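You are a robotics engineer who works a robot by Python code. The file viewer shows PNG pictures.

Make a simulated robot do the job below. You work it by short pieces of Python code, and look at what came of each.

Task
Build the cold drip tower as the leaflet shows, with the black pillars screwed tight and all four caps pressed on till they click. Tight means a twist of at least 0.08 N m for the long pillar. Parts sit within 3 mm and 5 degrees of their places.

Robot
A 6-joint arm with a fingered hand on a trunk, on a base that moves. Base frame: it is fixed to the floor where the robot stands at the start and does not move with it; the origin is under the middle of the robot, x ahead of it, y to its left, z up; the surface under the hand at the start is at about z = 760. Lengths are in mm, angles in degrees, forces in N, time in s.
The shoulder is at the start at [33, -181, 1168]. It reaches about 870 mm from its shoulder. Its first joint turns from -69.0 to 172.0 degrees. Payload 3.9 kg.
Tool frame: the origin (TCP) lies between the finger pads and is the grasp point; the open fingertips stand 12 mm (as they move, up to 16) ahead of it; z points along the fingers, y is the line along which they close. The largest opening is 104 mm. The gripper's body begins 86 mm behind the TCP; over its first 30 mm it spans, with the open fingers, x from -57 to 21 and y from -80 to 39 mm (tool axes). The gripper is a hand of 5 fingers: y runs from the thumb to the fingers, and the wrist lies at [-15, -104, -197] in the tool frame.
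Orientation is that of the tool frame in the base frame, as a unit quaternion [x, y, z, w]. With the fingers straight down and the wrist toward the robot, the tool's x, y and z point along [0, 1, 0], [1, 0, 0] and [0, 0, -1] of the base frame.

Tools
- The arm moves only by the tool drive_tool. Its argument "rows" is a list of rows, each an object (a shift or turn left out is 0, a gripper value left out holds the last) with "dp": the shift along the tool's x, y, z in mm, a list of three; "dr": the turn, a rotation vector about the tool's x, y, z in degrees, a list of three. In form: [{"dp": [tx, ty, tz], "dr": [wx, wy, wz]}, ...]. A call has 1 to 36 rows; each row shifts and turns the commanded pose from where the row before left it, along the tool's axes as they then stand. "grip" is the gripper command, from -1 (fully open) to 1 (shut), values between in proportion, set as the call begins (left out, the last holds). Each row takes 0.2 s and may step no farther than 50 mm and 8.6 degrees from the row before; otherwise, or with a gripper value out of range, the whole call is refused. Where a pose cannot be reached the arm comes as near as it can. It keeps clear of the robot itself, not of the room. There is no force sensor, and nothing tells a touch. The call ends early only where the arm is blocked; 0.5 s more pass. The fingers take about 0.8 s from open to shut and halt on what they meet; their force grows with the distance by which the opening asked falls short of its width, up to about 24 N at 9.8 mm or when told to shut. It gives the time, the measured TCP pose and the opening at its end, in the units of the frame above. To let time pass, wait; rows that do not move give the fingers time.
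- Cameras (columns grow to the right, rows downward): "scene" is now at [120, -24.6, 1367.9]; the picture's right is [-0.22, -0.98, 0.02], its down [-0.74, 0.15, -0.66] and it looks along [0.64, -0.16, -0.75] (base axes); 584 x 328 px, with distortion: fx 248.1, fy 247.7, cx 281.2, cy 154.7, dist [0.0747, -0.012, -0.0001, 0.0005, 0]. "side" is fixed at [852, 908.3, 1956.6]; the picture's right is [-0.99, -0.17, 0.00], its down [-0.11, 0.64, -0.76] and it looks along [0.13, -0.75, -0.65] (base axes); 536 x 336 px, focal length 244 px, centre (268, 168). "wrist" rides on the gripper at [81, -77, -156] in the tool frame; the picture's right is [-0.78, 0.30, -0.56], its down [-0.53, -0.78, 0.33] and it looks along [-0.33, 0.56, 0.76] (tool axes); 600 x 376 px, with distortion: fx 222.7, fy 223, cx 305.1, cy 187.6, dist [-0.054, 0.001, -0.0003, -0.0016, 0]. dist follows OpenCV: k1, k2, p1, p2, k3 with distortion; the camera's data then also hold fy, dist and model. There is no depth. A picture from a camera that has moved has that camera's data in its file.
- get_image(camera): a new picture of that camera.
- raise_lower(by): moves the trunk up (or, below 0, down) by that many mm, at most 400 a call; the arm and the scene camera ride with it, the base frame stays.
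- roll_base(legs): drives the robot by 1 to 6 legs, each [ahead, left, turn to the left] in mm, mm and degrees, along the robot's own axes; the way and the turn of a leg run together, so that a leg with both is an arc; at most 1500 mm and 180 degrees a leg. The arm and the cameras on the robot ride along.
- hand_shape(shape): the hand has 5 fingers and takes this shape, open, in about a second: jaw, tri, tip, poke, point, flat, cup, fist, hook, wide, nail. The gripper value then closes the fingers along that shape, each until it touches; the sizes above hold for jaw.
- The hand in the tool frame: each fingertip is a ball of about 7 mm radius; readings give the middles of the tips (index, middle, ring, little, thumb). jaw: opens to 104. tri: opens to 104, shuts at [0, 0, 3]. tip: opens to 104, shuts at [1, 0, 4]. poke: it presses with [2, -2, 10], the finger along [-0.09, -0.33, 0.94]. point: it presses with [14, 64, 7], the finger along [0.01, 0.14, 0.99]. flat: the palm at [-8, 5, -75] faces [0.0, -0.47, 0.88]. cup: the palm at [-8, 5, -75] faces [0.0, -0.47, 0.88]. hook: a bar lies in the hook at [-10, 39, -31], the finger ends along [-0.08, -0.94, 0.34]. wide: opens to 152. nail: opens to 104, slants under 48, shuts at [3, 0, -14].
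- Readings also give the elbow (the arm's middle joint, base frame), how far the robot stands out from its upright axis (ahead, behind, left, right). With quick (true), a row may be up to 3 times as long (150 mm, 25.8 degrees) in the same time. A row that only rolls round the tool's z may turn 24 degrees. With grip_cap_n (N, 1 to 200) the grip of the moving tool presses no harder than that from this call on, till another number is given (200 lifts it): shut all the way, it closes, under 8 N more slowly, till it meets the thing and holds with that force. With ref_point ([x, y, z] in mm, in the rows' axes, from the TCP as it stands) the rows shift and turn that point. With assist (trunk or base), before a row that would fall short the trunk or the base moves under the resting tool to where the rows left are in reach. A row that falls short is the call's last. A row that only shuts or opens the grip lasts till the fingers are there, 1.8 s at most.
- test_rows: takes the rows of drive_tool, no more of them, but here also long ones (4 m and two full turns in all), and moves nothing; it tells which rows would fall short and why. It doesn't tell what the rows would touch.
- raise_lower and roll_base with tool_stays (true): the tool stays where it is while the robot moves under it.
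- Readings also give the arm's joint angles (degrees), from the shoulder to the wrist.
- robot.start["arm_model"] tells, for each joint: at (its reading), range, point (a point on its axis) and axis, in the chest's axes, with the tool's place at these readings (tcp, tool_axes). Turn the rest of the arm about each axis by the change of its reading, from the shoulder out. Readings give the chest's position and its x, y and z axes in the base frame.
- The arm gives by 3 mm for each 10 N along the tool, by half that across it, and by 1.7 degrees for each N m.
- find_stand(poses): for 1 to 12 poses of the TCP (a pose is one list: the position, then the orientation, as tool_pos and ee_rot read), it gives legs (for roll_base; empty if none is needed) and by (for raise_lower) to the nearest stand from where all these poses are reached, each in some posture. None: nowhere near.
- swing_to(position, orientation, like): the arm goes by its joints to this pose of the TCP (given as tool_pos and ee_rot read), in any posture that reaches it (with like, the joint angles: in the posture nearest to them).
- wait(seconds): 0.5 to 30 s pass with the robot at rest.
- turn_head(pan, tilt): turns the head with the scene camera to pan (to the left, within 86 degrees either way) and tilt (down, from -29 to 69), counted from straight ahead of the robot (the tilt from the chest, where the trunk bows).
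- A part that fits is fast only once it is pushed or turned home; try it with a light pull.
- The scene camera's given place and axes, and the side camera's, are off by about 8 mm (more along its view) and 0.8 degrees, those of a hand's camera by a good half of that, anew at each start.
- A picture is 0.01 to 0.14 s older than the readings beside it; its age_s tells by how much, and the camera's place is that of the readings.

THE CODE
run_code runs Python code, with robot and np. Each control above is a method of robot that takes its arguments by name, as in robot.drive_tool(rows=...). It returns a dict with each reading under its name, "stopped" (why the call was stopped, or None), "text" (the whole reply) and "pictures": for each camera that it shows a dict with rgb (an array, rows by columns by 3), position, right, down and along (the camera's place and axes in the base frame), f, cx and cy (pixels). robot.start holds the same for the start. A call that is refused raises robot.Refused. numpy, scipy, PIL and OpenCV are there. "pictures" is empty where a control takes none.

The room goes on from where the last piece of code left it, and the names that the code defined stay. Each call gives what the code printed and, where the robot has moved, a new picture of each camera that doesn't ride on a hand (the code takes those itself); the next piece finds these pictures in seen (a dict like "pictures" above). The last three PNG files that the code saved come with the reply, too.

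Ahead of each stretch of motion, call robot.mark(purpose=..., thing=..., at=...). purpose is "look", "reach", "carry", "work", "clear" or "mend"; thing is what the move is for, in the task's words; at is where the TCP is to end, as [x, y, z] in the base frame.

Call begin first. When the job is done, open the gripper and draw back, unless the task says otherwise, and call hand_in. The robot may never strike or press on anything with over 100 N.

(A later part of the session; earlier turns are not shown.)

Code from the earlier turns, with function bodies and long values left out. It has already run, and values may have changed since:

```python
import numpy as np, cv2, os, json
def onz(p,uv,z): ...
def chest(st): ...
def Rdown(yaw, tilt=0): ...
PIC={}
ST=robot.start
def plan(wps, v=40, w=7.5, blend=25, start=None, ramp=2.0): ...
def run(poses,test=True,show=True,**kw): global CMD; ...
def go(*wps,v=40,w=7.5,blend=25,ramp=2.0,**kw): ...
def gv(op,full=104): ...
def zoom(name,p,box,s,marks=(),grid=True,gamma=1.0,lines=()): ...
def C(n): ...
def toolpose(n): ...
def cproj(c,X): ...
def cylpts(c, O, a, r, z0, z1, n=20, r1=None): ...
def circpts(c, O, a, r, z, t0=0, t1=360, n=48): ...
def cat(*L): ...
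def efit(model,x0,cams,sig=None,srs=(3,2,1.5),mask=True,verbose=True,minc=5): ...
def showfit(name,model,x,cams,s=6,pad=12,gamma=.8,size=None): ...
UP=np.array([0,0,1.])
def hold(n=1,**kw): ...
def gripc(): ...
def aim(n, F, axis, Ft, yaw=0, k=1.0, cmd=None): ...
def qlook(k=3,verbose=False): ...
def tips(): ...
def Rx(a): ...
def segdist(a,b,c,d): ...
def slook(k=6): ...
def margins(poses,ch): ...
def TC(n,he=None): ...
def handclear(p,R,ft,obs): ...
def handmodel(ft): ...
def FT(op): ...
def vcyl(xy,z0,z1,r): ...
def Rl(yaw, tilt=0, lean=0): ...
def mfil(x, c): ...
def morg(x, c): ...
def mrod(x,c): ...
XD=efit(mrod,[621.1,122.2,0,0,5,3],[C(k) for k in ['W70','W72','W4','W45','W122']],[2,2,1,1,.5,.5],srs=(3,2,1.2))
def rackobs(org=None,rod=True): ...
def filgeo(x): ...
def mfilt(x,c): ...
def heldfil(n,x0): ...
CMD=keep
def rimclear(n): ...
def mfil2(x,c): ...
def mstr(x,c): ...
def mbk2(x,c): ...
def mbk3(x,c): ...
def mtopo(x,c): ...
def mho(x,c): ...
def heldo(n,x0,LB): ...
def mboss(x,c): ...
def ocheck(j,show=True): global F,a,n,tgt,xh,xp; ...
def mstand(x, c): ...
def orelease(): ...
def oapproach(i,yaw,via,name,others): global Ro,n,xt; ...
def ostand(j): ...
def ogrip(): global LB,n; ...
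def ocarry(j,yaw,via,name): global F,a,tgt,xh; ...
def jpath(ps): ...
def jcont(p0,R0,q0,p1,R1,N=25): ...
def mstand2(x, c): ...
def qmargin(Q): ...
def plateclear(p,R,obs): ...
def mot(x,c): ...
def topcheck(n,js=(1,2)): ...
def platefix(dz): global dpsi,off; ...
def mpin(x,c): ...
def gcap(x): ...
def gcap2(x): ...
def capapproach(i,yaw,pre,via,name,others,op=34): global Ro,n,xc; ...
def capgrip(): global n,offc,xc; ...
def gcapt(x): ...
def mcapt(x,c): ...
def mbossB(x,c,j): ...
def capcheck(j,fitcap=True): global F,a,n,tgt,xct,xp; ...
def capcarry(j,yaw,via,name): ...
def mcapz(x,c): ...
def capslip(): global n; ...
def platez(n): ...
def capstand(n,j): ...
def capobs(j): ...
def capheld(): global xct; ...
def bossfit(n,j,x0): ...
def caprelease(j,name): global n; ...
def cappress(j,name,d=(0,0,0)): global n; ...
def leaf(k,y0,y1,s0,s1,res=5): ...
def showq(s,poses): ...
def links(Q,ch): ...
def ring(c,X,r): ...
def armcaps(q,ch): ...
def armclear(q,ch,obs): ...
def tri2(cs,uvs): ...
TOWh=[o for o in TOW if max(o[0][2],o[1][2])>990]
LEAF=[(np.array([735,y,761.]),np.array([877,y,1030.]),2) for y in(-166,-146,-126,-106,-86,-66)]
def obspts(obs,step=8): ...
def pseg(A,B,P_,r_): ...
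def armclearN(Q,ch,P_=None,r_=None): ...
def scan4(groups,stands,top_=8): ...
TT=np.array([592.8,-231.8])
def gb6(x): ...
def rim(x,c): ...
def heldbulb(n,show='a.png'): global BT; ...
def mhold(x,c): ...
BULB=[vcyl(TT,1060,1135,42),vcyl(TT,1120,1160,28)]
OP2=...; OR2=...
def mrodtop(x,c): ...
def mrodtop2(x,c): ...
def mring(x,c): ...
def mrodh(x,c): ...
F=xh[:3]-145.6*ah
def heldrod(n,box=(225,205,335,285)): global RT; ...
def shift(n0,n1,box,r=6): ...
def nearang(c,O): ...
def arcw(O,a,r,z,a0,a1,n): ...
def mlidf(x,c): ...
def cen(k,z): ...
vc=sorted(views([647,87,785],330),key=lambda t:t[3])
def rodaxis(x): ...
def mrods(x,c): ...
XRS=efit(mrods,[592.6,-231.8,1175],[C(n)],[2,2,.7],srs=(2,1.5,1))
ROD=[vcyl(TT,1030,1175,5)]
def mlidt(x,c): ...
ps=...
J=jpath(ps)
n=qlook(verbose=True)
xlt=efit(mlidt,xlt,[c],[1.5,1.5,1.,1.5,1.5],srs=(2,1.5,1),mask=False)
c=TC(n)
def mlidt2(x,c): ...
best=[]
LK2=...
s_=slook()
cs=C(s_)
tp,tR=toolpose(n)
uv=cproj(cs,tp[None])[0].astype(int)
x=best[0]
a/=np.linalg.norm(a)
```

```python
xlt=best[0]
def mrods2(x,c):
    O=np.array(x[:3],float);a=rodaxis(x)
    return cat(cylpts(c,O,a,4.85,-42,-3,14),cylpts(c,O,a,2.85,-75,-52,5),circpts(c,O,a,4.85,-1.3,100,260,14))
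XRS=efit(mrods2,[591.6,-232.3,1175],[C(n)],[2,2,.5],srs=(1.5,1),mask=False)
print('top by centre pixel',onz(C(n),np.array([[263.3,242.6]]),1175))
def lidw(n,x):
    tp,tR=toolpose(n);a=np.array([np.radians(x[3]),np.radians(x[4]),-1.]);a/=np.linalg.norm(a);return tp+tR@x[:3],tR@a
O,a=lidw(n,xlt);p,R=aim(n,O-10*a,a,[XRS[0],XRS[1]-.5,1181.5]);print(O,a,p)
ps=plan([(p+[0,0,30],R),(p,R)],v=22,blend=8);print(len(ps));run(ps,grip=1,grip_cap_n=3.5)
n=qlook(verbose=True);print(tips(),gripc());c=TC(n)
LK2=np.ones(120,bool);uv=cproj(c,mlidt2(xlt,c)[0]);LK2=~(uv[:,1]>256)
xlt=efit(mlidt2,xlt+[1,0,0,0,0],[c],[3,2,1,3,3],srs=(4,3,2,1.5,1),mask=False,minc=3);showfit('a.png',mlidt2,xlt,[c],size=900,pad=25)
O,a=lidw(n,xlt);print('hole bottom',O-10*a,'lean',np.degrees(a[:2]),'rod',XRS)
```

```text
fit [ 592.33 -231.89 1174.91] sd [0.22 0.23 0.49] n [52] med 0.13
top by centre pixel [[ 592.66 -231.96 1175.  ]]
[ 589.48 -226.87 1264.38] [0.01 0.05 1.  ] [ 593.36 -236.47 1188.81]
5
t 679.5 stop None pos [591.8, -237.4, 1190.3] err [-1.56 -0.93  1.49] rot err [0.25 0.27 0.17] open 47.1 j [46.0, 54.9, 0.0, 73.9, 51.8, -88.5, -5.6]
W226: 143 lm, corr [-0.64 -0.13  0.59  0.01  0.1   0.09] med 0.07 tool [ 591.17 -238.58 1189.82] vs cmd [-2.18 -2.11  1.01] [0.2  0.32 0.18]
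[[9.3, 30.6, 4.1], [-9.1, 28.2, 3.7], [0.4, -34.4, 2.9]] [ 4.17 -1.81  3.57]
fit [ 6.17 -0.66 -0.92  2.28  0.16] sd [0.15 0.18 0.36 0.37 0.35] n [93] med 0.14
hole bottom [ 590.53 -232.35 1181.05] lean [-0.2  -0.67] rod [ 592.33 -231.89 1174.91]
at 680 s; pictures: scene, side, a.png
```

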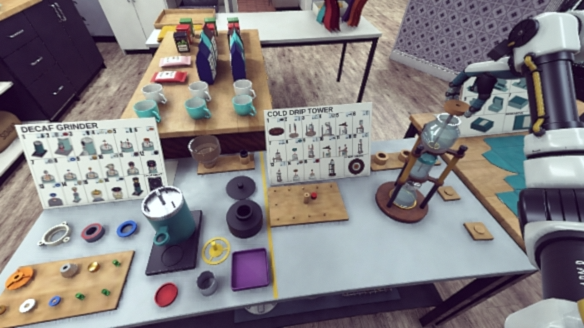

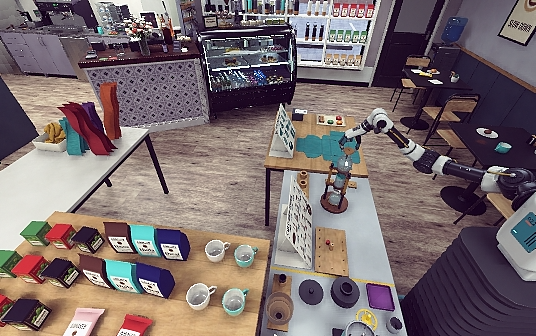

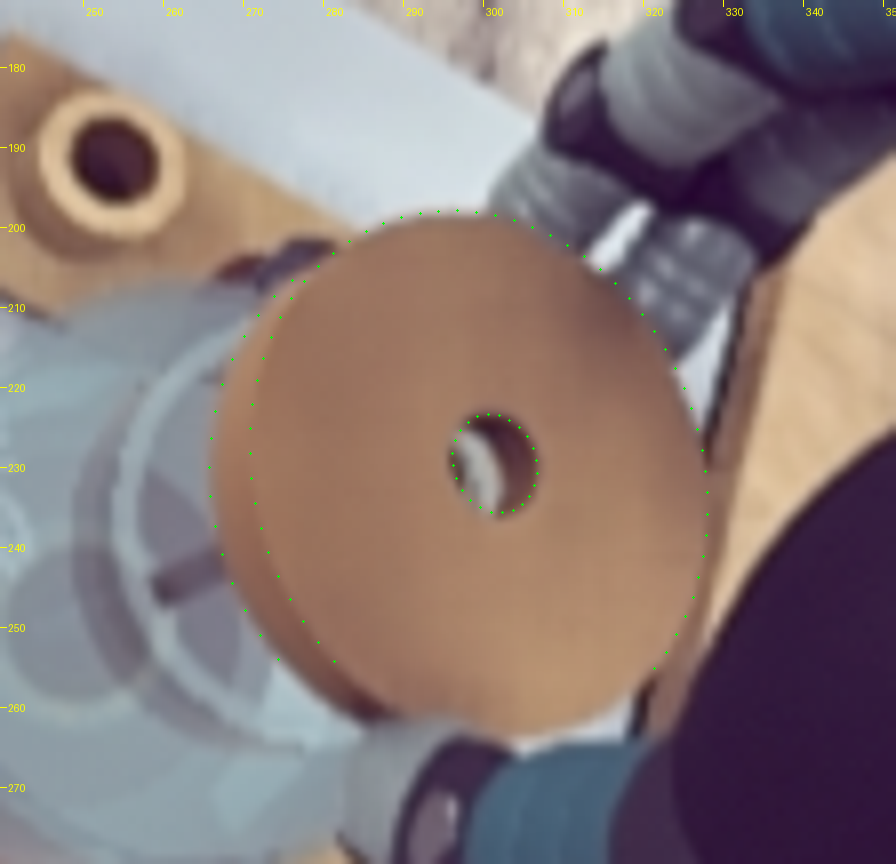

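```python
def lidlook(show=True):
    global n,xlt,LK2,O,a
    n=qlook(verbose=True);c=TC(n);print(tips())
    LK2=np.ones(120,bool);uv=cproj(c,mlidt2(xlt,c)[0]);LK2=~(uv[:,1]>256)
    xlt=efit(mlidt2,xlt,[c],[2,2,1,3,3],srs=(3,2,1.5,1),mask=False,minc=3)
    if show: showfit('a.png',mlidt2,xlt,[c],size=900,pad=25)
    O,a=lidw(n,xlt);print('top',O,'hole bottom',O-10*a,'lean',np.degrees(a[:2]))
p,R=aim(n,O-10*a,a,[592.4,-231.9,1177],k=.7)
go((p,R),v=3)
lidlook()
```

```text
t 680.4 stop None pos [595.2, -236.8, 1186.3] err [-0.05 -0.86  1.49] rot err [0.23 0.29 0.17] open 47.1 j [46.2, 54.1, 0.0, 73.4, 50.5, -88.3, -6.1]
W227: 144 lm, corr [-0.2  -1.16 -0.07  0.08  0.04 -0.03] med 0.07 tool [ 594.25 -237.38 1186.8 ] vs cmd [-1.01 -1.44  1.99] [0.15 0.26 0.16]
[[9.3, 30.6, 4.1], [-9.1, 28.2, 3.7], [0.4, -34.4, 2.9]]
fit [ 6.23 -0.79 -1.05  1.97  0.18] sd [0.15 0.19 0.36 0.36 0.35] n [92] med 0.14
top [ 593.44 -231.2  1188.11] hole bottom [ 593.45 -231.12 1178.11] lean [-0.09 -0.46]
at 680 s; pictures: scene, side, a.png
```

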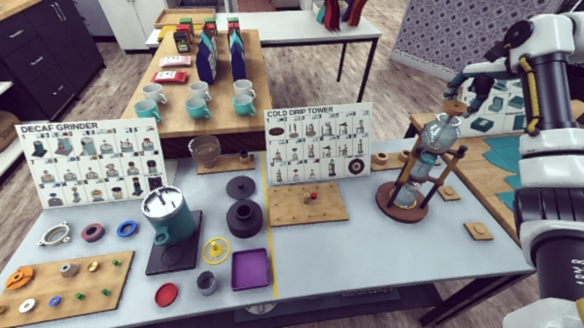

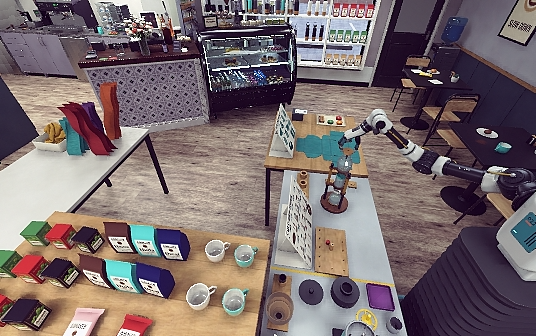

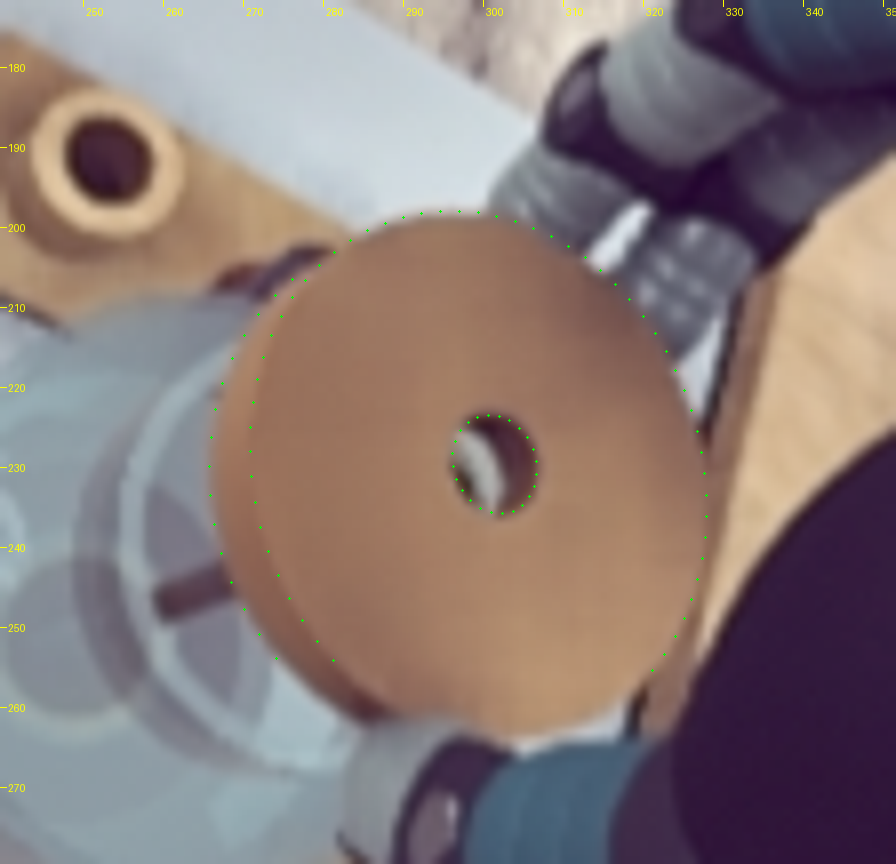

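```python
p=CMD[0]+[-.9,-.7,0]
go((p+[0,0,-1.5],CMD[1]),(p+[0,0,-13],CMD[1]),v=2.5,blend=0)
lidlook()
```

```text
t 682.2 stop None pos [593.8, -236.7, 1171.9] err [-0.55 -0.06  0.09] rot err [0.23 0.29 0.17] open 47.1 j [43.5, 54.7, 0.0, 73.9, 51.7, -86.0, -5.7]
W228: 139 lm, corr [-0.37 -0.43  0.26  0.03  0.1  -0.  ] med 0.06 tool [ 593.2  -238.21 1171.63] vs cmd [-1.15 -1.56 -0.17] [0.19 0.23 0.17]
[[9.3, 30.6, 4.1], [-9.1, 28.2, 3.7], [0.4, -34.4, 2.9]]
fit [ 6.32 -1.01 -1.37  1.69  0.34] sd [0.16 0.2  0.38 0.36 0.35] n [92] med 0.18
top [ 592.17 -231.96 1173.27] hole bottom [ 592.16 -231.82 1163.27] lean [ 0.03 -0.78]
at 682 s; pictures: scene, side, a.png
```

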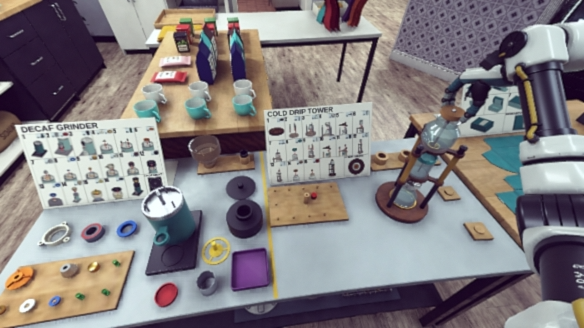

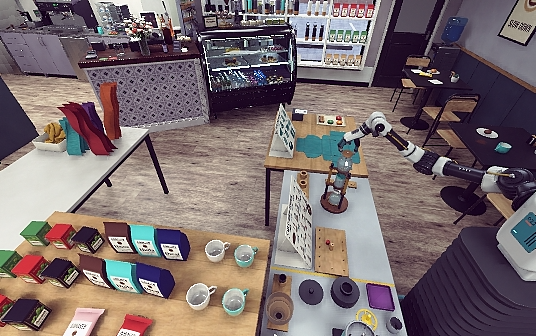

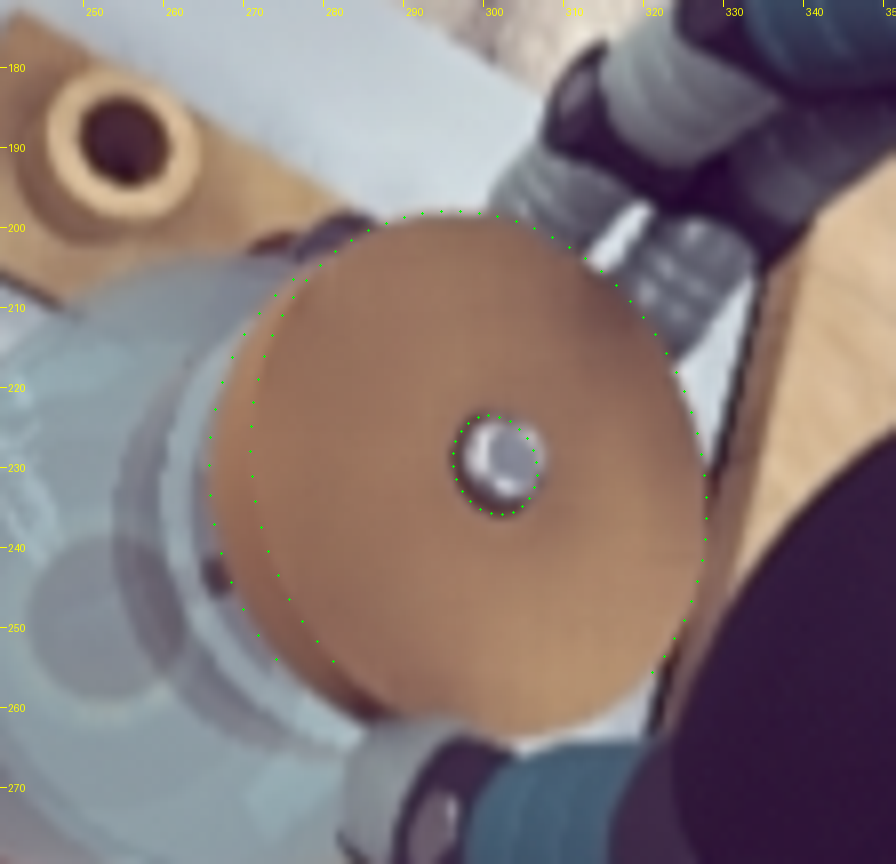

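```python
p,R=aim(n,O,a,[592.8,-232.4,1155.0],k=.6)
go((p+[0,0,11],R),(p,R),v=3.5,blend=0)
lidlook()
s_=slook();zoom('b.png',PIC[s_],(415,90,480,150),13)
```

```text
t 684.3 stop None pos [596.0, -238.5, 1156.0] err [ 1.01 -1.4   2.41] rot err [0.21 0.31 0.17] open 47.1 j [41.5, 54.3, 0.0, 73.5, 51.5, -83.8, -6.2]
W229: 140 lm, corr [-0.67 -0.94  1.62  0.05 -0.02  0.08] med 0.07 tool [ 595.07 -239.13 1155.04] vs cmd [ 0.08 -2.03  1.45] [0.19 0.36 0.16]
[[9.3, 30.6, 4.1], [-8.7, 27.5, 4.4], [0.4, -34.4, 2.9]]
fit [ 6.35 -0.89 -1.54  1.66  0.1 ] sd [0.16 0.19 0.37 0.36 0.35] n [90] med 0.14
top [ 594.16 -232.84 1156.8 ] hole bottom [ 594.17 -232.78 1146.8 ] lean [-0.1  -0.35]
at 684 s; pictures: scene, side, a.png, b.png
```

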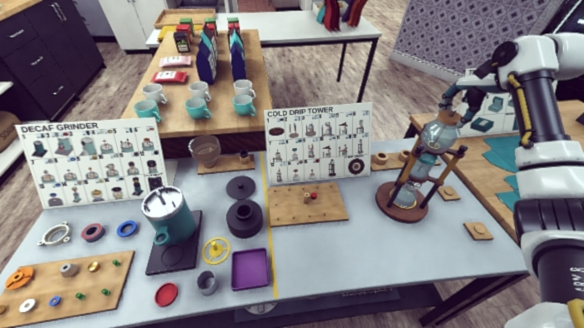

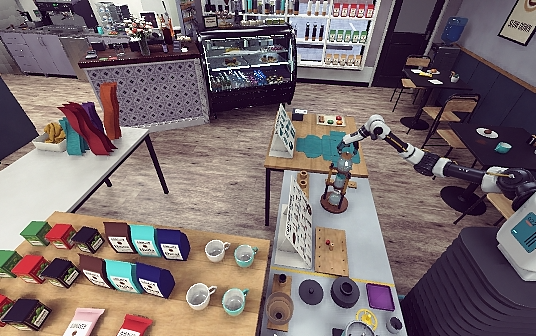

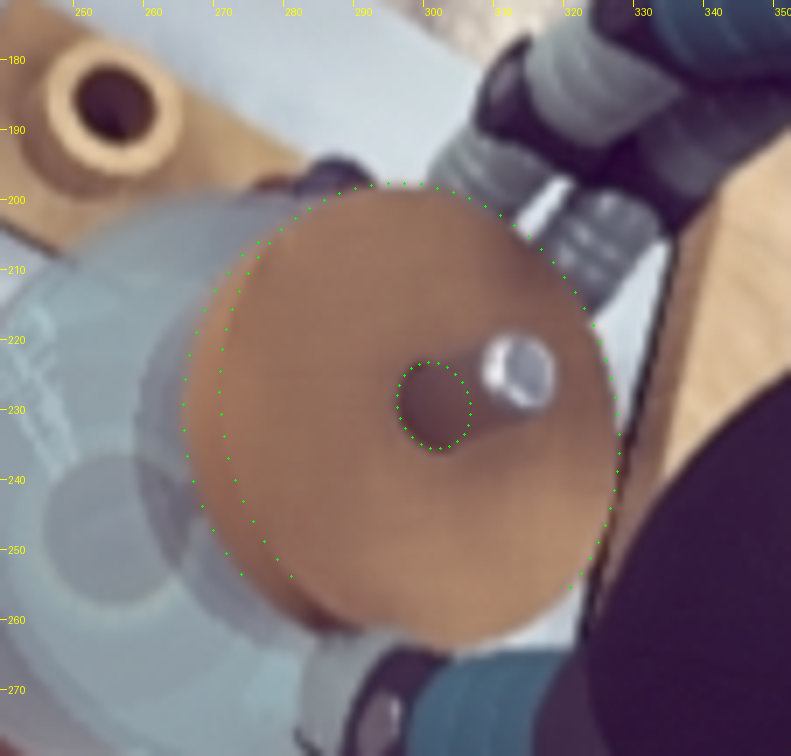

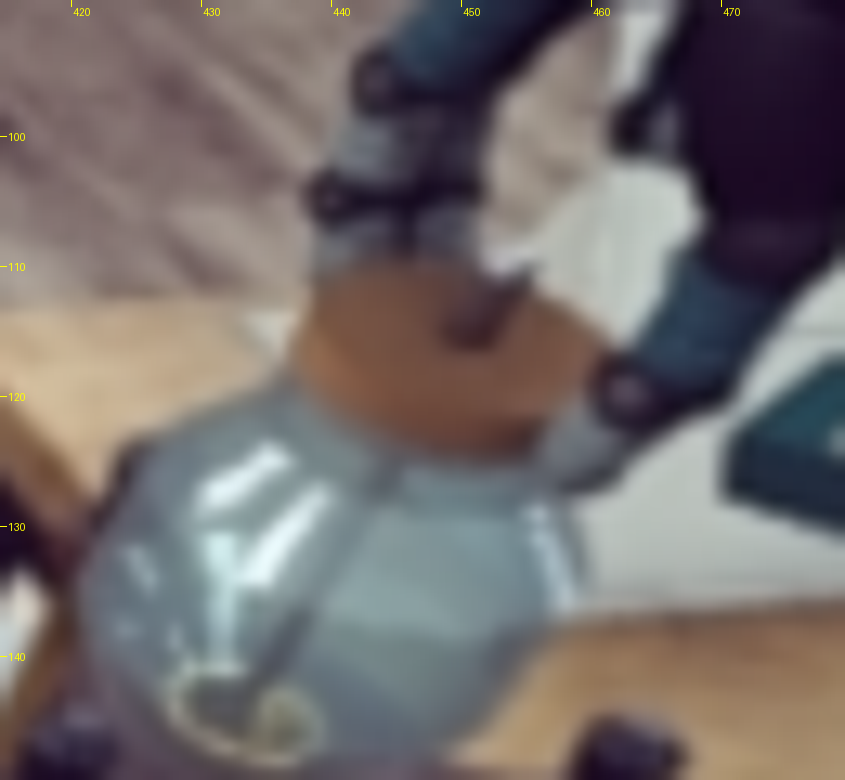

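```python
robot.mark(purpose='work',thing='wooden lid',at=[594,-237,1153])
go((CMD[0]+[-1.0,.6,-2.5],CMD[1]),v=2)
lidlook()
```

```text
t 685.1 stop None pos [594.0, -238.1, 1153.5] err [ 0.01 -1.6   2.41] rot err [0.21 0.31 0.  ] open 47.1 j [40.7, 54.6, 0.0, 74.0, 51.9, -83.4, -5.8]
W230: 137 lm, corr [-0.48 -0.44  0.62  0.05  0.06 -0.02] med 0.06 tool [ 593.48 -238.54 1152.76] vs cmd [-0.5  -2.04  1.67] [0.16 0.3  0.13]
[[9.3, 30.6, 4.1], [-8.7, 27.5, 4.4], [0.4, -34.4, 2.9]]
fit [ 5.99 -0.45 -3.03  1.86  0.2 ] sd [0.15 0.19 0.37 0.34 0.34] n [89] med 0.11
top [ 593.   -232.66 1155.99] hole bottom [ 593.01 -232.64 1145.99] lean [-0.06 -0.12]
at 685 s; pictures: scene, side, a.png
```

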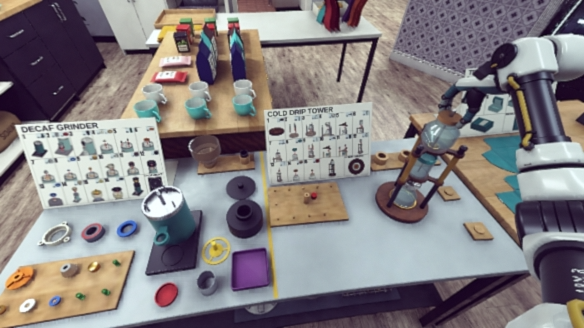

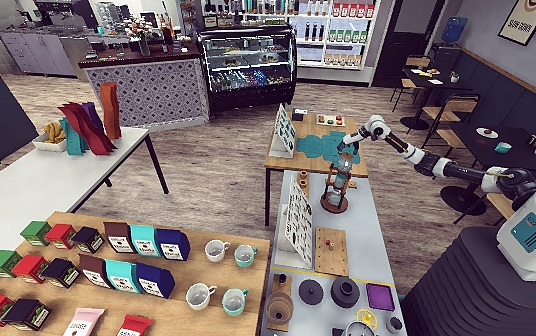

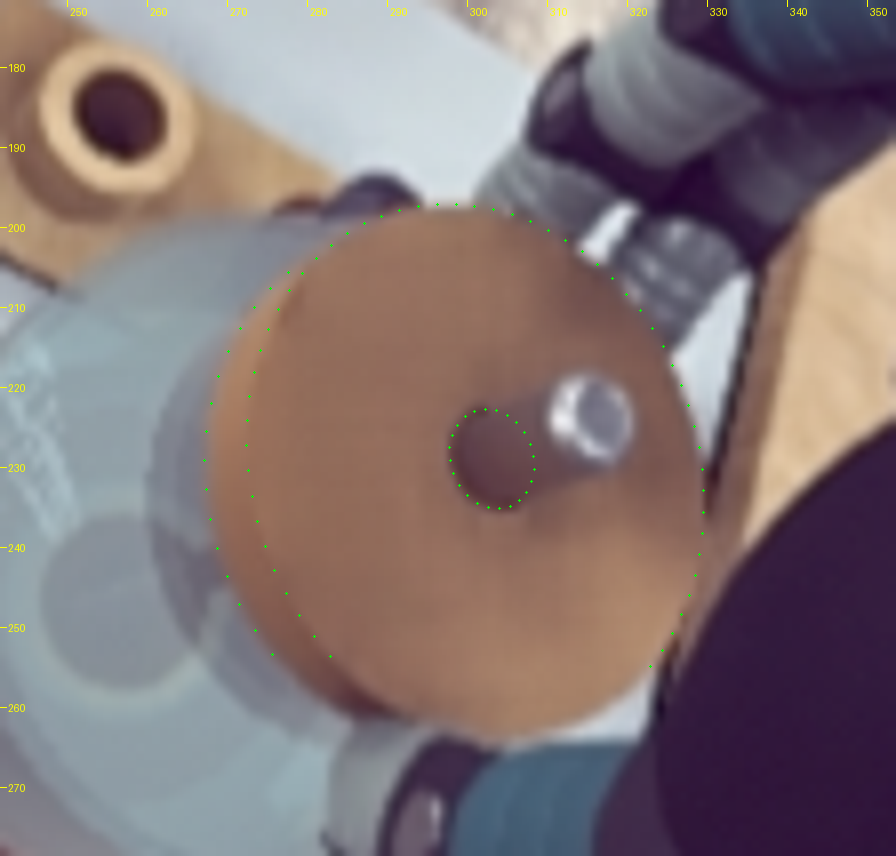

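```python
robot.mark(purpose='clear',thing='wooden lid',at=[594,-237,1200])
hold(1,grip=gv(76),grip_cap_n=8)
lidlook()
LIDW=O.copy();NL=n
def mred(x,c):
    O=np.array(x[:3],float)
    return cat(circpts(c,O,UP,x[3],0,0,360,40),circpts(c,O,UP,x[3],-x[4],-70,70,14),cylpts(c,O,UP,x[3],-x[4]+2,-2,4))
ks=['W140','W124','W215','W71','W4','W46'];cr=[C(k) for k in ks]
def redc(k):
    im=np.asarray(PIC[k]['rgb']).astype(float);u,v=[(t[1],t[2]) for t in vc if t[0]==k][0];s=im[v-18:v+19,u-18:u+19];m=(s[...,0]>2*s[...,1])&(s[...,0]>.75*s[...,0][s[...,0]>2*s[...,1]].max());yy,xx=np.nonzero(m);return [xx.mean()+u-18,yy.mean()+v-18]
X0=tri2(cr,[redc(k) for k in ks]);print(X0)
XC=efit(mred,[*X0,9,16],cr,[2,2,2,2,3],srs=(3,2,1.5),mask=False);showfit('b.png',mred,XC,cr,size=420)
```

```text
t 687.1 stop None pos [593.7, -238.0, 1153.3] err [-0.29 -1.5   2.21] rot err [0.21 0.31 0.17] open 78.9 j [40.5, 54.7, 0.0, 74.3, 52.0, -83.4, -5.6]
W231: 136 lm, corr [-0.43 -0.37  0.71  0.04  0.07 -0.03] med 0.06 tool [ 593.21 -238.4  1152.56] vs cmd [-0.77 -1.9   1.47] [0.18 0.35 0.14]
[[8.6, 44.7, 4.4], [-9.3, 45.3, 3.5], [-0.2, -46.2, 3.2]]
fit [ 6.11 -0.39 -4.06  1.99  0.49] sd [0.15 0.19 0.36 0.32 0.31] n [93] med 0.12
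top [ 592.79 -232.43 1156.83] hole bottom [ 592.74 -232.43 1146.83] lean [ 0.28 -0.  ]
[636.24  88.14 793.27]
fit [638.95  88.69 789.79  10.77  17.25] sd [0.05 0.03 0.09 0.03 0.14] n [62, 62, 62, 62, 62, 45] med 0.21
at 687 s; pictures: scene, side, a.png, b.png
```

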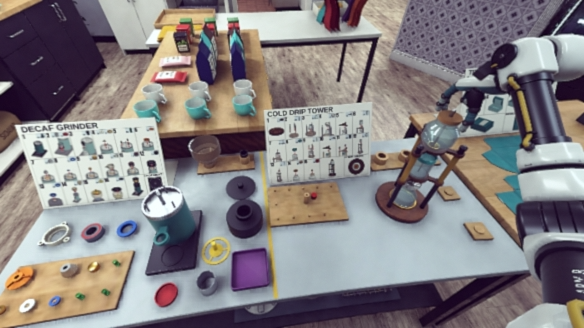

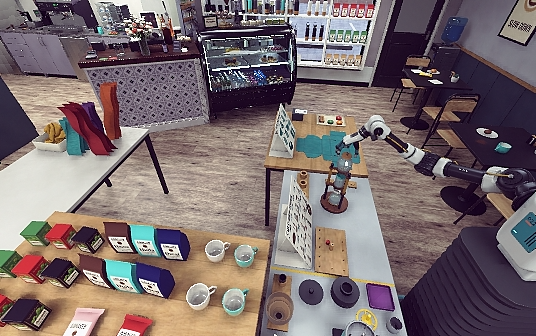

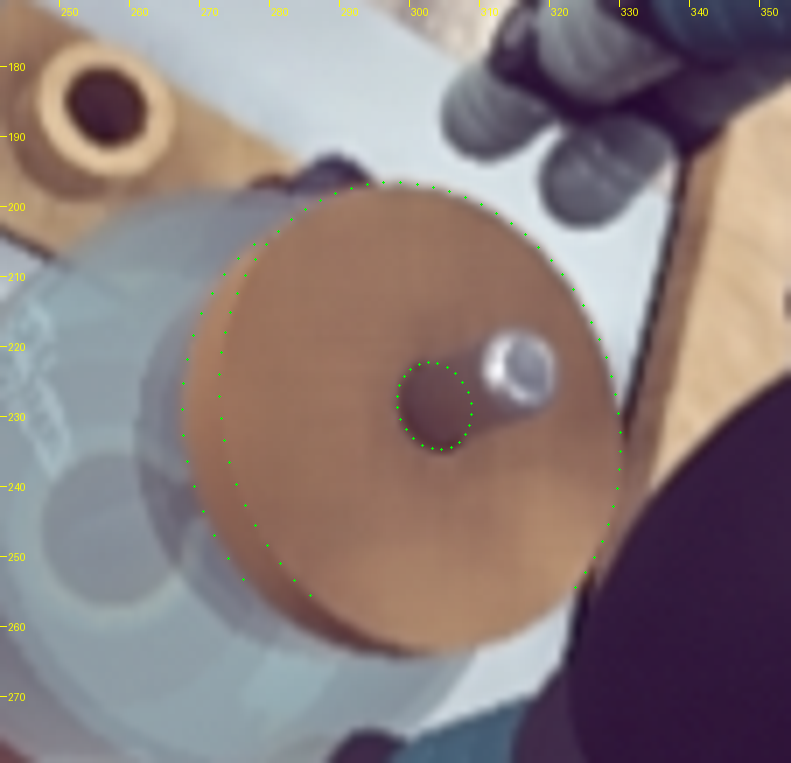

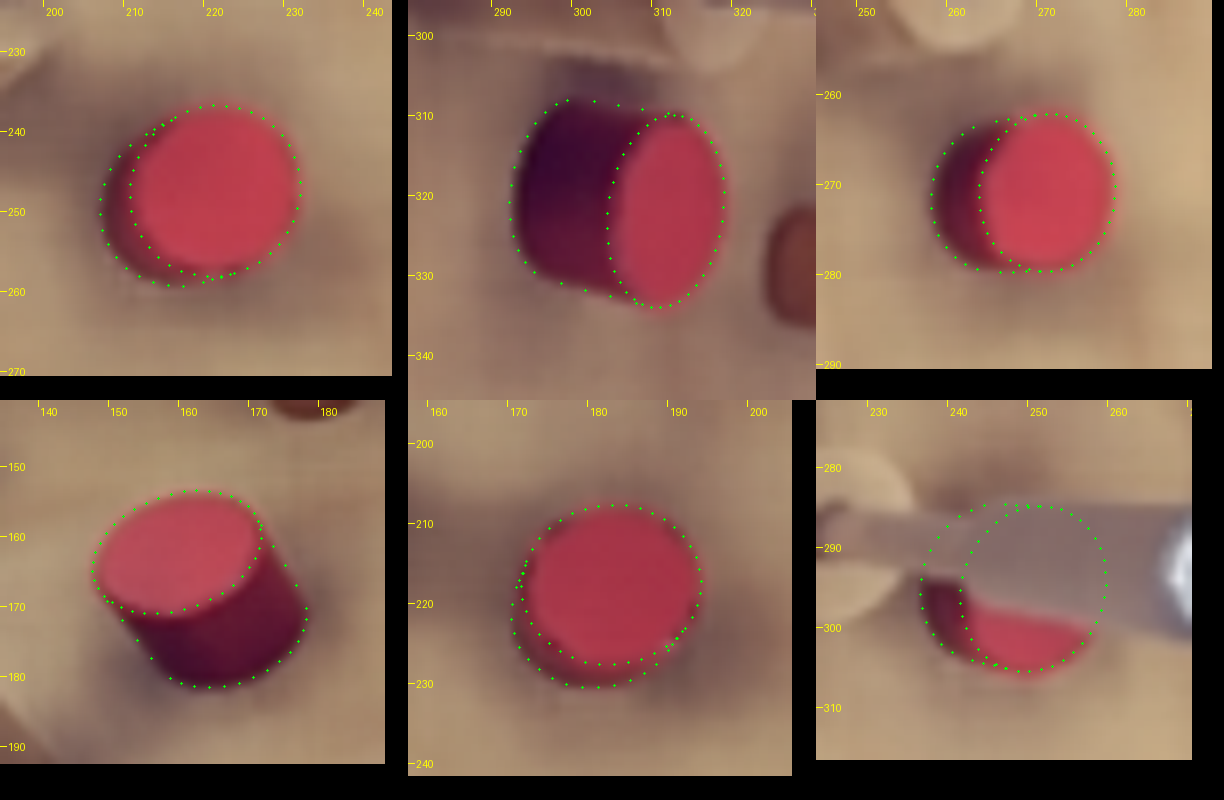

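```python
pegs=onz(C('W212'),np.array([[286.5,274.5],[269.5,206],[295.5,311.5],[195.5,262]]),779);print(pegs)
RK=[vcyl(p_,772,782,3.5) for p_ in pegs]+[vcyl(XD[:2],772,821,10)]
for y in(15,22,30,38): print(y,handclear(np.array([639.1,88.6,787]),Rdown(y),FT(38),RK+LEAF+[(np.array([735,yy,761.]),np.array([877,yy,1030.]),2) for yy in range(0,200,20)]),margins([((639.1,88.6,787),Rdown(y))],chest(ST))[0])
RC=Rdown(28)
ps=plan([(CMD[0]+[0,3,50],CMD[1]),((603,-120,1190),Rdown(8)),((636,70,900),Rdown(26)),((639.1,88.6,822),RC)],v=45,blend=18)
J=jpath(ps);print(J.round(0));LIDO=[vcyl(TT,1140,1160,28)]
print([round(handclear(p,R,FT(60),TOWh+BULB+ROD+RK)[0]) for p,R in ps]);print(armclearN(J[:,3:9],chest(ST),OP2,OR2).round(0))
```

```text
[[682.67  66.95 779.  ]
 [682.58 178.58 779.  ]
 [682.14  11.03 779.  ]
 [559.37 121.21 779.  ]]
15 (np.float64(14.766360575799592), 4) [26.29]
22 (np.float64(17.43432163736565), 4) [28.5]
30 (np.float64(20.652715615056927), 1) [31.45]
38 (np.float64(17.13143844352964), 1) [23.77]
[[ 594. -235. 1168.   42.   55.   74.   52.  -85.   -6.    0.]
 [ 595. -224. 1199.   47.   53.   75.   50.  -90.   -5.    0.]
 [ 598. -181. 1196.   44.   51.   82.   49.  -92.   -2.    0.]
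 [ 602. -138. 1192.   43.   47.   88.   46.  -95.   -1.    0.]
 [ 606. -105. 1167.   40.   43.   91.   44.  -94.   -1.    0.]
 [ 610.  -81. 1131.   36.   40.   92.   42.  -91.   -2.    0.]
 [ 614.  -57. 1094.   34.   36.   91.   39.  -88.   -5.    0.]
 [ 618.  -34. 1058.   32.   31.   90.   36.  -85.   -8.    0.]
 [ 622.  -10. 1022.   30.   27.   87.   33.  -82.  -11.    0.]
 [ 626.   14.  986.   29.   22.   84.   31.  -78.  -15.    0.]
 [ 630.   38.  949.   29.   18.   79.   29.  -74.  -19.    0.]
 [ 634.   61.  913.   30.   14.   73.   27.  -69.  -23.    0.]
 [ 637.   76.  873.   30.   12.   65.   26.  -62.  -27.    0.]
 [ 638.   85.  839.   32.   10.   57.   27.  -57.  -31.    0.]
 [ 639.   89.  822.   33.   10.   52.   28.  -53.  -34.    0.]]
[5, 26, 39, 67, 75, 78, 88, 103, 102, 106, 114, 92, 55, 34, 29]
[ 89. 116. 115. 122. 115. 102.  99. 101.  99. 107. 118. 129. 138. 145. 150.]
at 687 s; pictures: none, as the robot has not moved
```

```python
robot.mark(purpose='reach',thing='red cap',at=[639.1,88.6,787.5])
ps=plan([(CMD[0]+[0,3,50],CMD[1]),((603,-120,1190),Rdown(8)),((636,70,900),Rdown(26)),((639.1,88.6,828),RC)],v=45,blend=18)
print([round(handclear(p,R,FT(79),TOWh+BULB+ROD+RK)[0]) for p,R in ps])
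run(ps)
n=qlook(verbose=True);cams=[C(n)]
xc=efit(mred,XC,cams,[2,2,.2,.1,.1],srs=(3,2,1.5),mask=False);showfit('b.png',mred,xc,cams,size=600,pad=30)
s_=slook();zoom('a.png',PIC[s_],(405,90,485,165),10)
```

```text
[14, 31, 42, 68, 75, 76, 84, 102, 102, 105, 113, 98, 63, 43, 38]
t 690.6 stop None pos [637.1, 85.9, 828.0] err [-2.  -2.7  0. ] rot err [ 0.1  -0.06 -0.1 ] open 78.9 j [32.0, 10.2, 0.0, 55.6, 27.6, -55.2, -32.6]
W232: 60 lm, corr [-0.08  1.08 -0.19  0.06  0.05 -0.02] med 0.11 tool [637.47  85.68 828.3 ] vs cmd [-1.63 -2.92  0.3 ] [ 0.17 -0.05  0.  ]
fit [638.86  88.68 789.79  10.69  17.3 ] sd [0.13 0.07 0.2  0.05 0.1 ] n [62] med 0.17
at 691 s; pictures: scene, side, b.png, a.png
```

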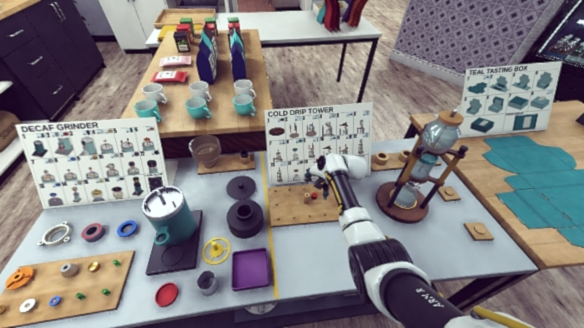

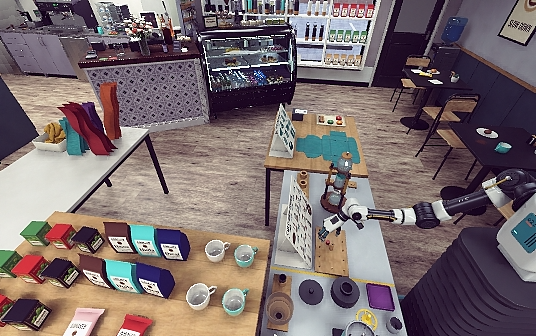

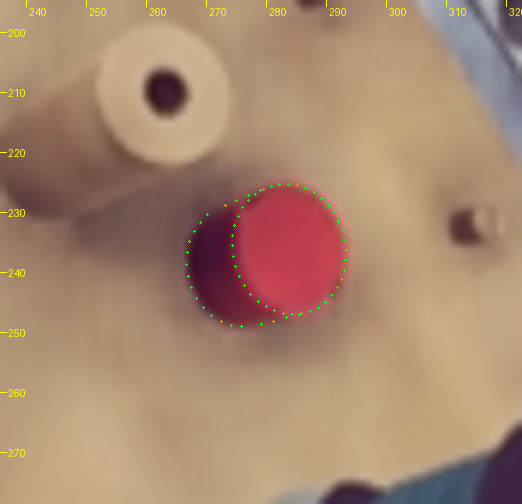

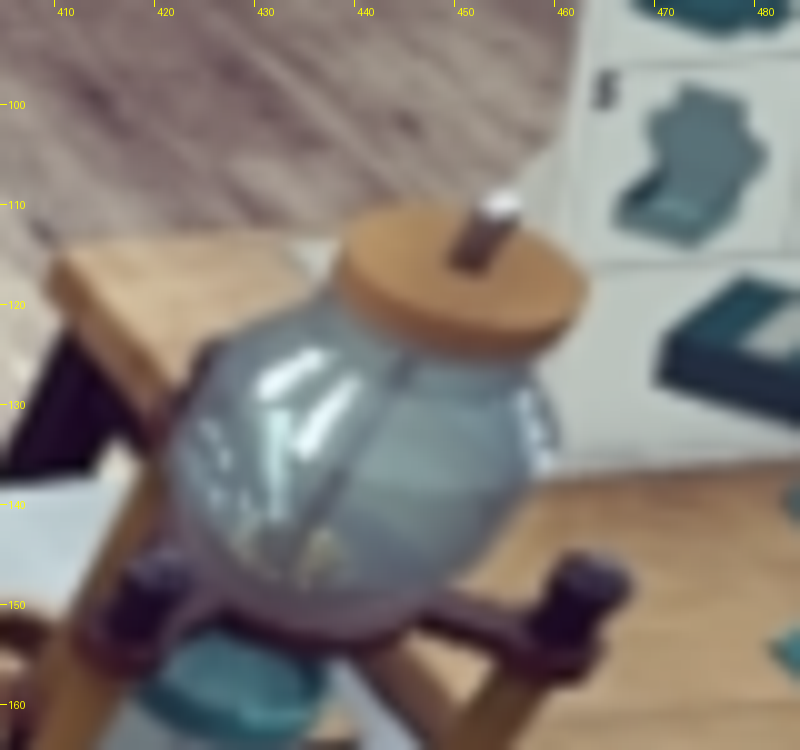

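```python
tp,tR=toolpose(n);tg=np.array([639.0,88.7,787.3])-tR@[0,-.8,0]
go((tg+.4*(CMD[0]-tp),CMD[1]),v=12,grip=gv(38),grip_cap_n=6)
n=qlook(verbose=True);cams=[C(n)];print(tips())
xc=efit(mred,XC,cams,[2,2,.2,.1,.1],srs=(3,2,1.5),mask=False);showfit('b.png',mred,xc,cams,size=700,pad=30)
tp,tR=toolpose(n);print('cap top in tool',tR.T@(xc[:3]-tp))
```

```text
t 692.3 stop None pos [638.6, 89.8, 786.7] err [-1.76 -0.45 -0.48] rot err [ 0.1  -0.06 -0.1 ] open 38.0 j [36.6, 9.2, 0.0, 40.6, 30.4, -46.0, -38.9]
W233: 52 lm, corr [-0.85 -0.08 -0.63  0.06  0.07 -0.05] med 0.12 tool [639.17  88.84 786.87] vs cmd [-1.19 -1.41 -0.31] [ 0.12 -0.05 -0.03]
[[9.8, 25.5, 4.0], [-9.3, 26.5, 3.4], [-0.4, -27.0, 2.2]]
fit [638.79  88.76 789.76  10.77  17.17] sd [0.15 0.08 0.2  0.04 0.09] n [62] med 0.14
cap top in tool [ 0.12 -0.37 -2.89]
at 692 s; pictures: scene, side, b.png
```

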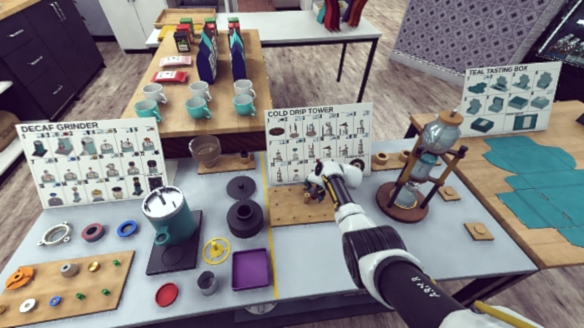

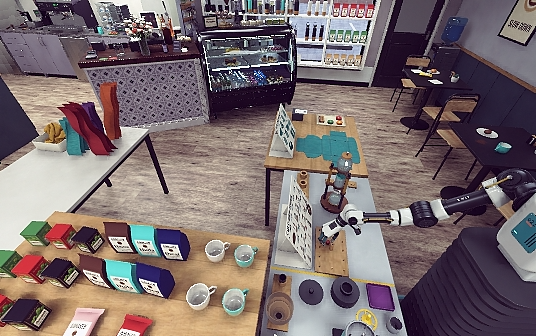

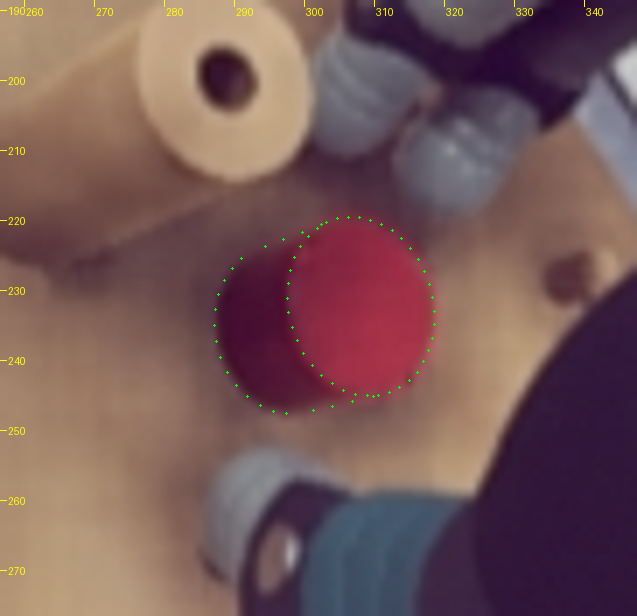

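```python
hold(1,grip=1,grip_cap_n=5);print(tips(),gripc())
def mredt(x,c):
    a=np.array([np.radians(x[3]),np.radians(x[4]),-1.]);a/=np.linalg.norm(a);O=np.array(x[:3],float)
    X,T=cat(circpts(c,O,a,10.77,0,0,360,48),circpts(c,O,a,10.77,-17.3,-85,85,24),cylpts(c,O,a,10.77,-15,-2,6))
    return X[RKEEP],T[RKEEP]
def redlook(sig=(1.5,1.5,.5,3,3),show='a.png'):
    global n,xrt,RKEEP,F,a
    n=qlook(verbose=True);c=TC(n);RKEEP=np.ones(84,bool);uv=cproj(c,mredt(xrt,c)[0]);RKEEP=~((uv[:,1]>241)&(uv[:,0]<311))
    xrt=efit(mredt,xrt,[c],sig,srs=(3,2,1.5,1),mask=False,minc=3)
    tp,tR=toolpose(n);a=np.array([np.radians(xrt[3]),np.radians(xrt[4]),-1.]);a=tR@a/np.linalg.norm(a);F=tp+tR@xrt[:3]-17.3*a
    print('foot',F,'lean',np.degrees(a[:2]),tips(),ST['opening'])
    if show: zoom(show,PIC[n],(250,195,340,275),11,lines=[cproj(c,mredt(xrt,c)[0])],gamma=.75)
xrt=np.array([.1,-.4,-2.9,0,0]);redlook()
ps=plan([(CMD[0]+[0,0,55],CMD[1]),((630,45,950),Rdown(25)),((603,-130,1200),Rdown(8)),((593,-232.5,1219),Rdown(5))],v=42,blend=25,ramp=3)
J=jpath(ps);print(J.round(0)[::2]);print([round(min(segdist(p-[0,0,10],p,a_,b_)-r_-25 for a_,b_,r_ in TOWh+BULB+ROD)) for p,R in ps],[round(handclear(p,R,FT(16),TOWh+BULB+ROD+RK)[0]) for p,R in ps])
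```

```text
t 693.9 stop None pos [638.8, 90.1, 786.6] err [-1.56 -0.15 -0.58] rot err [ 0.1  -0.06 -0.1 ] open 15.5 j [36.7, 9.2, 0.0, 40.4, 30.4, -45.9, -39.0]
[[8.7, 14.5, 3.7], [-9.1, 14.2, 4.2], [-0.3, -16.5, 3.2]] [0.04 0.21 3.7 ]
W234: 52 lm, corr [-0.74  0.03 -0.66  0.05  0.09 -0.06] med 0.12 tool [639.4   89.19 786.68] vs cmd [-0.96 -1.06 -0.5 ] [ 0.14 -0.02 -0.03]
fit [-0.07  0.83 -2.77  0.42  2.21] sd [0.2  0.2  0.38 0.39 0.62] n [60] med 0.11
foot [639.64  89.13 772.16] lean [1.73 1.27] [[8.7, 14.5, 3.7], [-9.1, 14.2, 4.2], [-0.3, -16.5, 3.2]] 15.5
[[ 640.   90.  799.   36.    9.   43.   30.  -48.  -38.    0.]
 [ 639.   84.  855.   32.   11.   60.   27.  -59.  -30.    0.]
 [ 632.   54.  929.   30.   16.   76.   29.  -71.  -23.    0.]
 [ 625.   12.  998.   30.   24.   85.   33.  -79.  -15.    0.]
 [ 618.  -34. 1063.   32.   32.   90.   38.  -85.   -9.    0.]
 [ 611.  -80. 1129.   37.   40.   91.   43.  -90.   -4.    0.]
 [ 604. -128. 1193.   44.   46.   88.   46.  -95.   -2.    0.]
 [ 596. -199. 1213.   49.   51.   77.   49.  -94.   -9.    0.]
 [ 593. -232. 1219.   53.   52.   70.   48.  -93.  -14.    0.]]
[268, 259, 242, 220, 201, 182, 159, 135, 111, 89, 74, 68, 58, 31, 13, 6, 7] [16, 16, 33, 68, 106, 115, 107, 105, 104, 94, 81, 75, 73, 49, 34, 31, 33]
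at 694 s; pictures: scene, side, a.png
```

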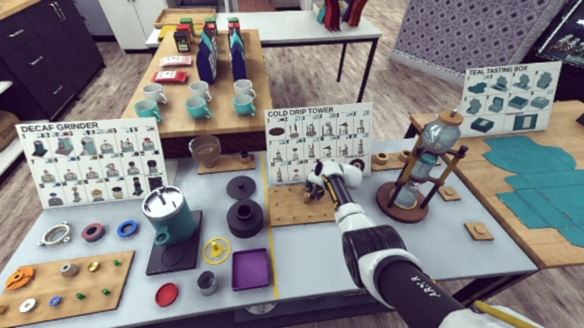

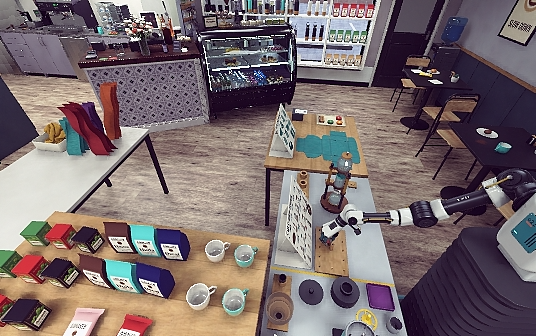

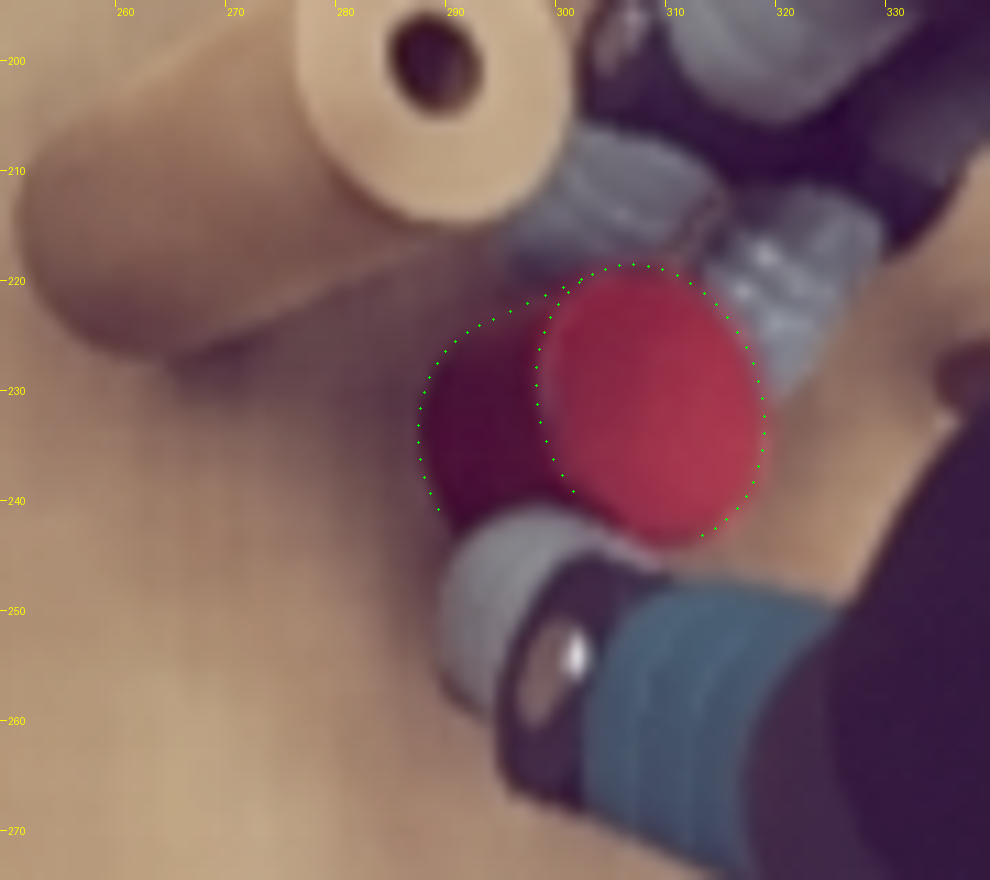

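```python
robot.mark(purpose='carry',thing='red cap',at=[593,-232.5,1176])
run(ps);assert 12<ST['opening']<19
redlook(sig=(1.5,1.5,.5,4,4),show=None)
def mlidw(x,c):
    O=np.array(x[:3],float);X,T=cat(circpts(c,O,UP,27.9,0,-120,120,48),circpts(c,O,UP,5.2,0,-70,70,8),circpts(c,O,UP,27.9,-10,-60,60,16));return X,T
xlw=efit(mlidw,[592.9,-232.5,1156.4],[C(n),C(NL)],[1.5,1.5,1],srs=(2,1.5,1),mask=False,minc=3)
def mrtop(x,c):
    O=np.array(x[:3],float);a=rodaxis(x);return cat(cylpts(c,O,a,4.85,-17,-3,6),circpts(c,O,a,4.85,-1.3,100,260,14))
xrs=efit(mrtop,[593,-232.5,1175],[C(n),C(NL)],[1.5,1.5,.7],srs=(1.5,1),mask=False,minc=3)
zoom('a.png',PIC[n],(240,200,335,280),11,lines=[cproj(TC(n),mredt(xrt,TC(n))[0]),cproj(C(n),mlidw(xlw,C(n))[0]),cproj(C(n),mrtop(xrs,C(n))[0])],gamma=.75)
```

```text
t 697.7 stop None pos [592.4, -234.4, 1220.2] err [-0.6 -1.9  1.2] rot err [0.24 0.09 0.11] open 14.4 j [52.9, 52.7, 0.0, 72.1, 48.8, -94.4, -12.4]
W235: 150 lm, corr [ 0.17 -0.35 -0.01 -0.06  0.03  0.08] med 0.07 tool [ 590.5  -235.06 1219.99] vs cmd [-2.5  -2.56  0.99] [0.22 0.22 0.12]
fit [-0.51  1.11 -3.31  0.04  2.46] sd [0.2  0.2  0.38 0.4  0.6 ] n [63] med 0.1
foot [ 590.86 -235.49 1206.02] lean [2.66 0.04] [[9.4, 12.6, 3.9], [-9.5, 12.9, 4.2], [0.4, -16.2, 3.2]] 14.4
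fit [ 592.94 -232.53 1156.53] sd [0.08 0.08 0.23] n [72, 71] med 0.11
fit [ 592.92 -232.75 1175.29] sd [0.29 0.27 0.52] n [25, 24] med 0.27
at 698 s; pictures: scene, side, a.png
```

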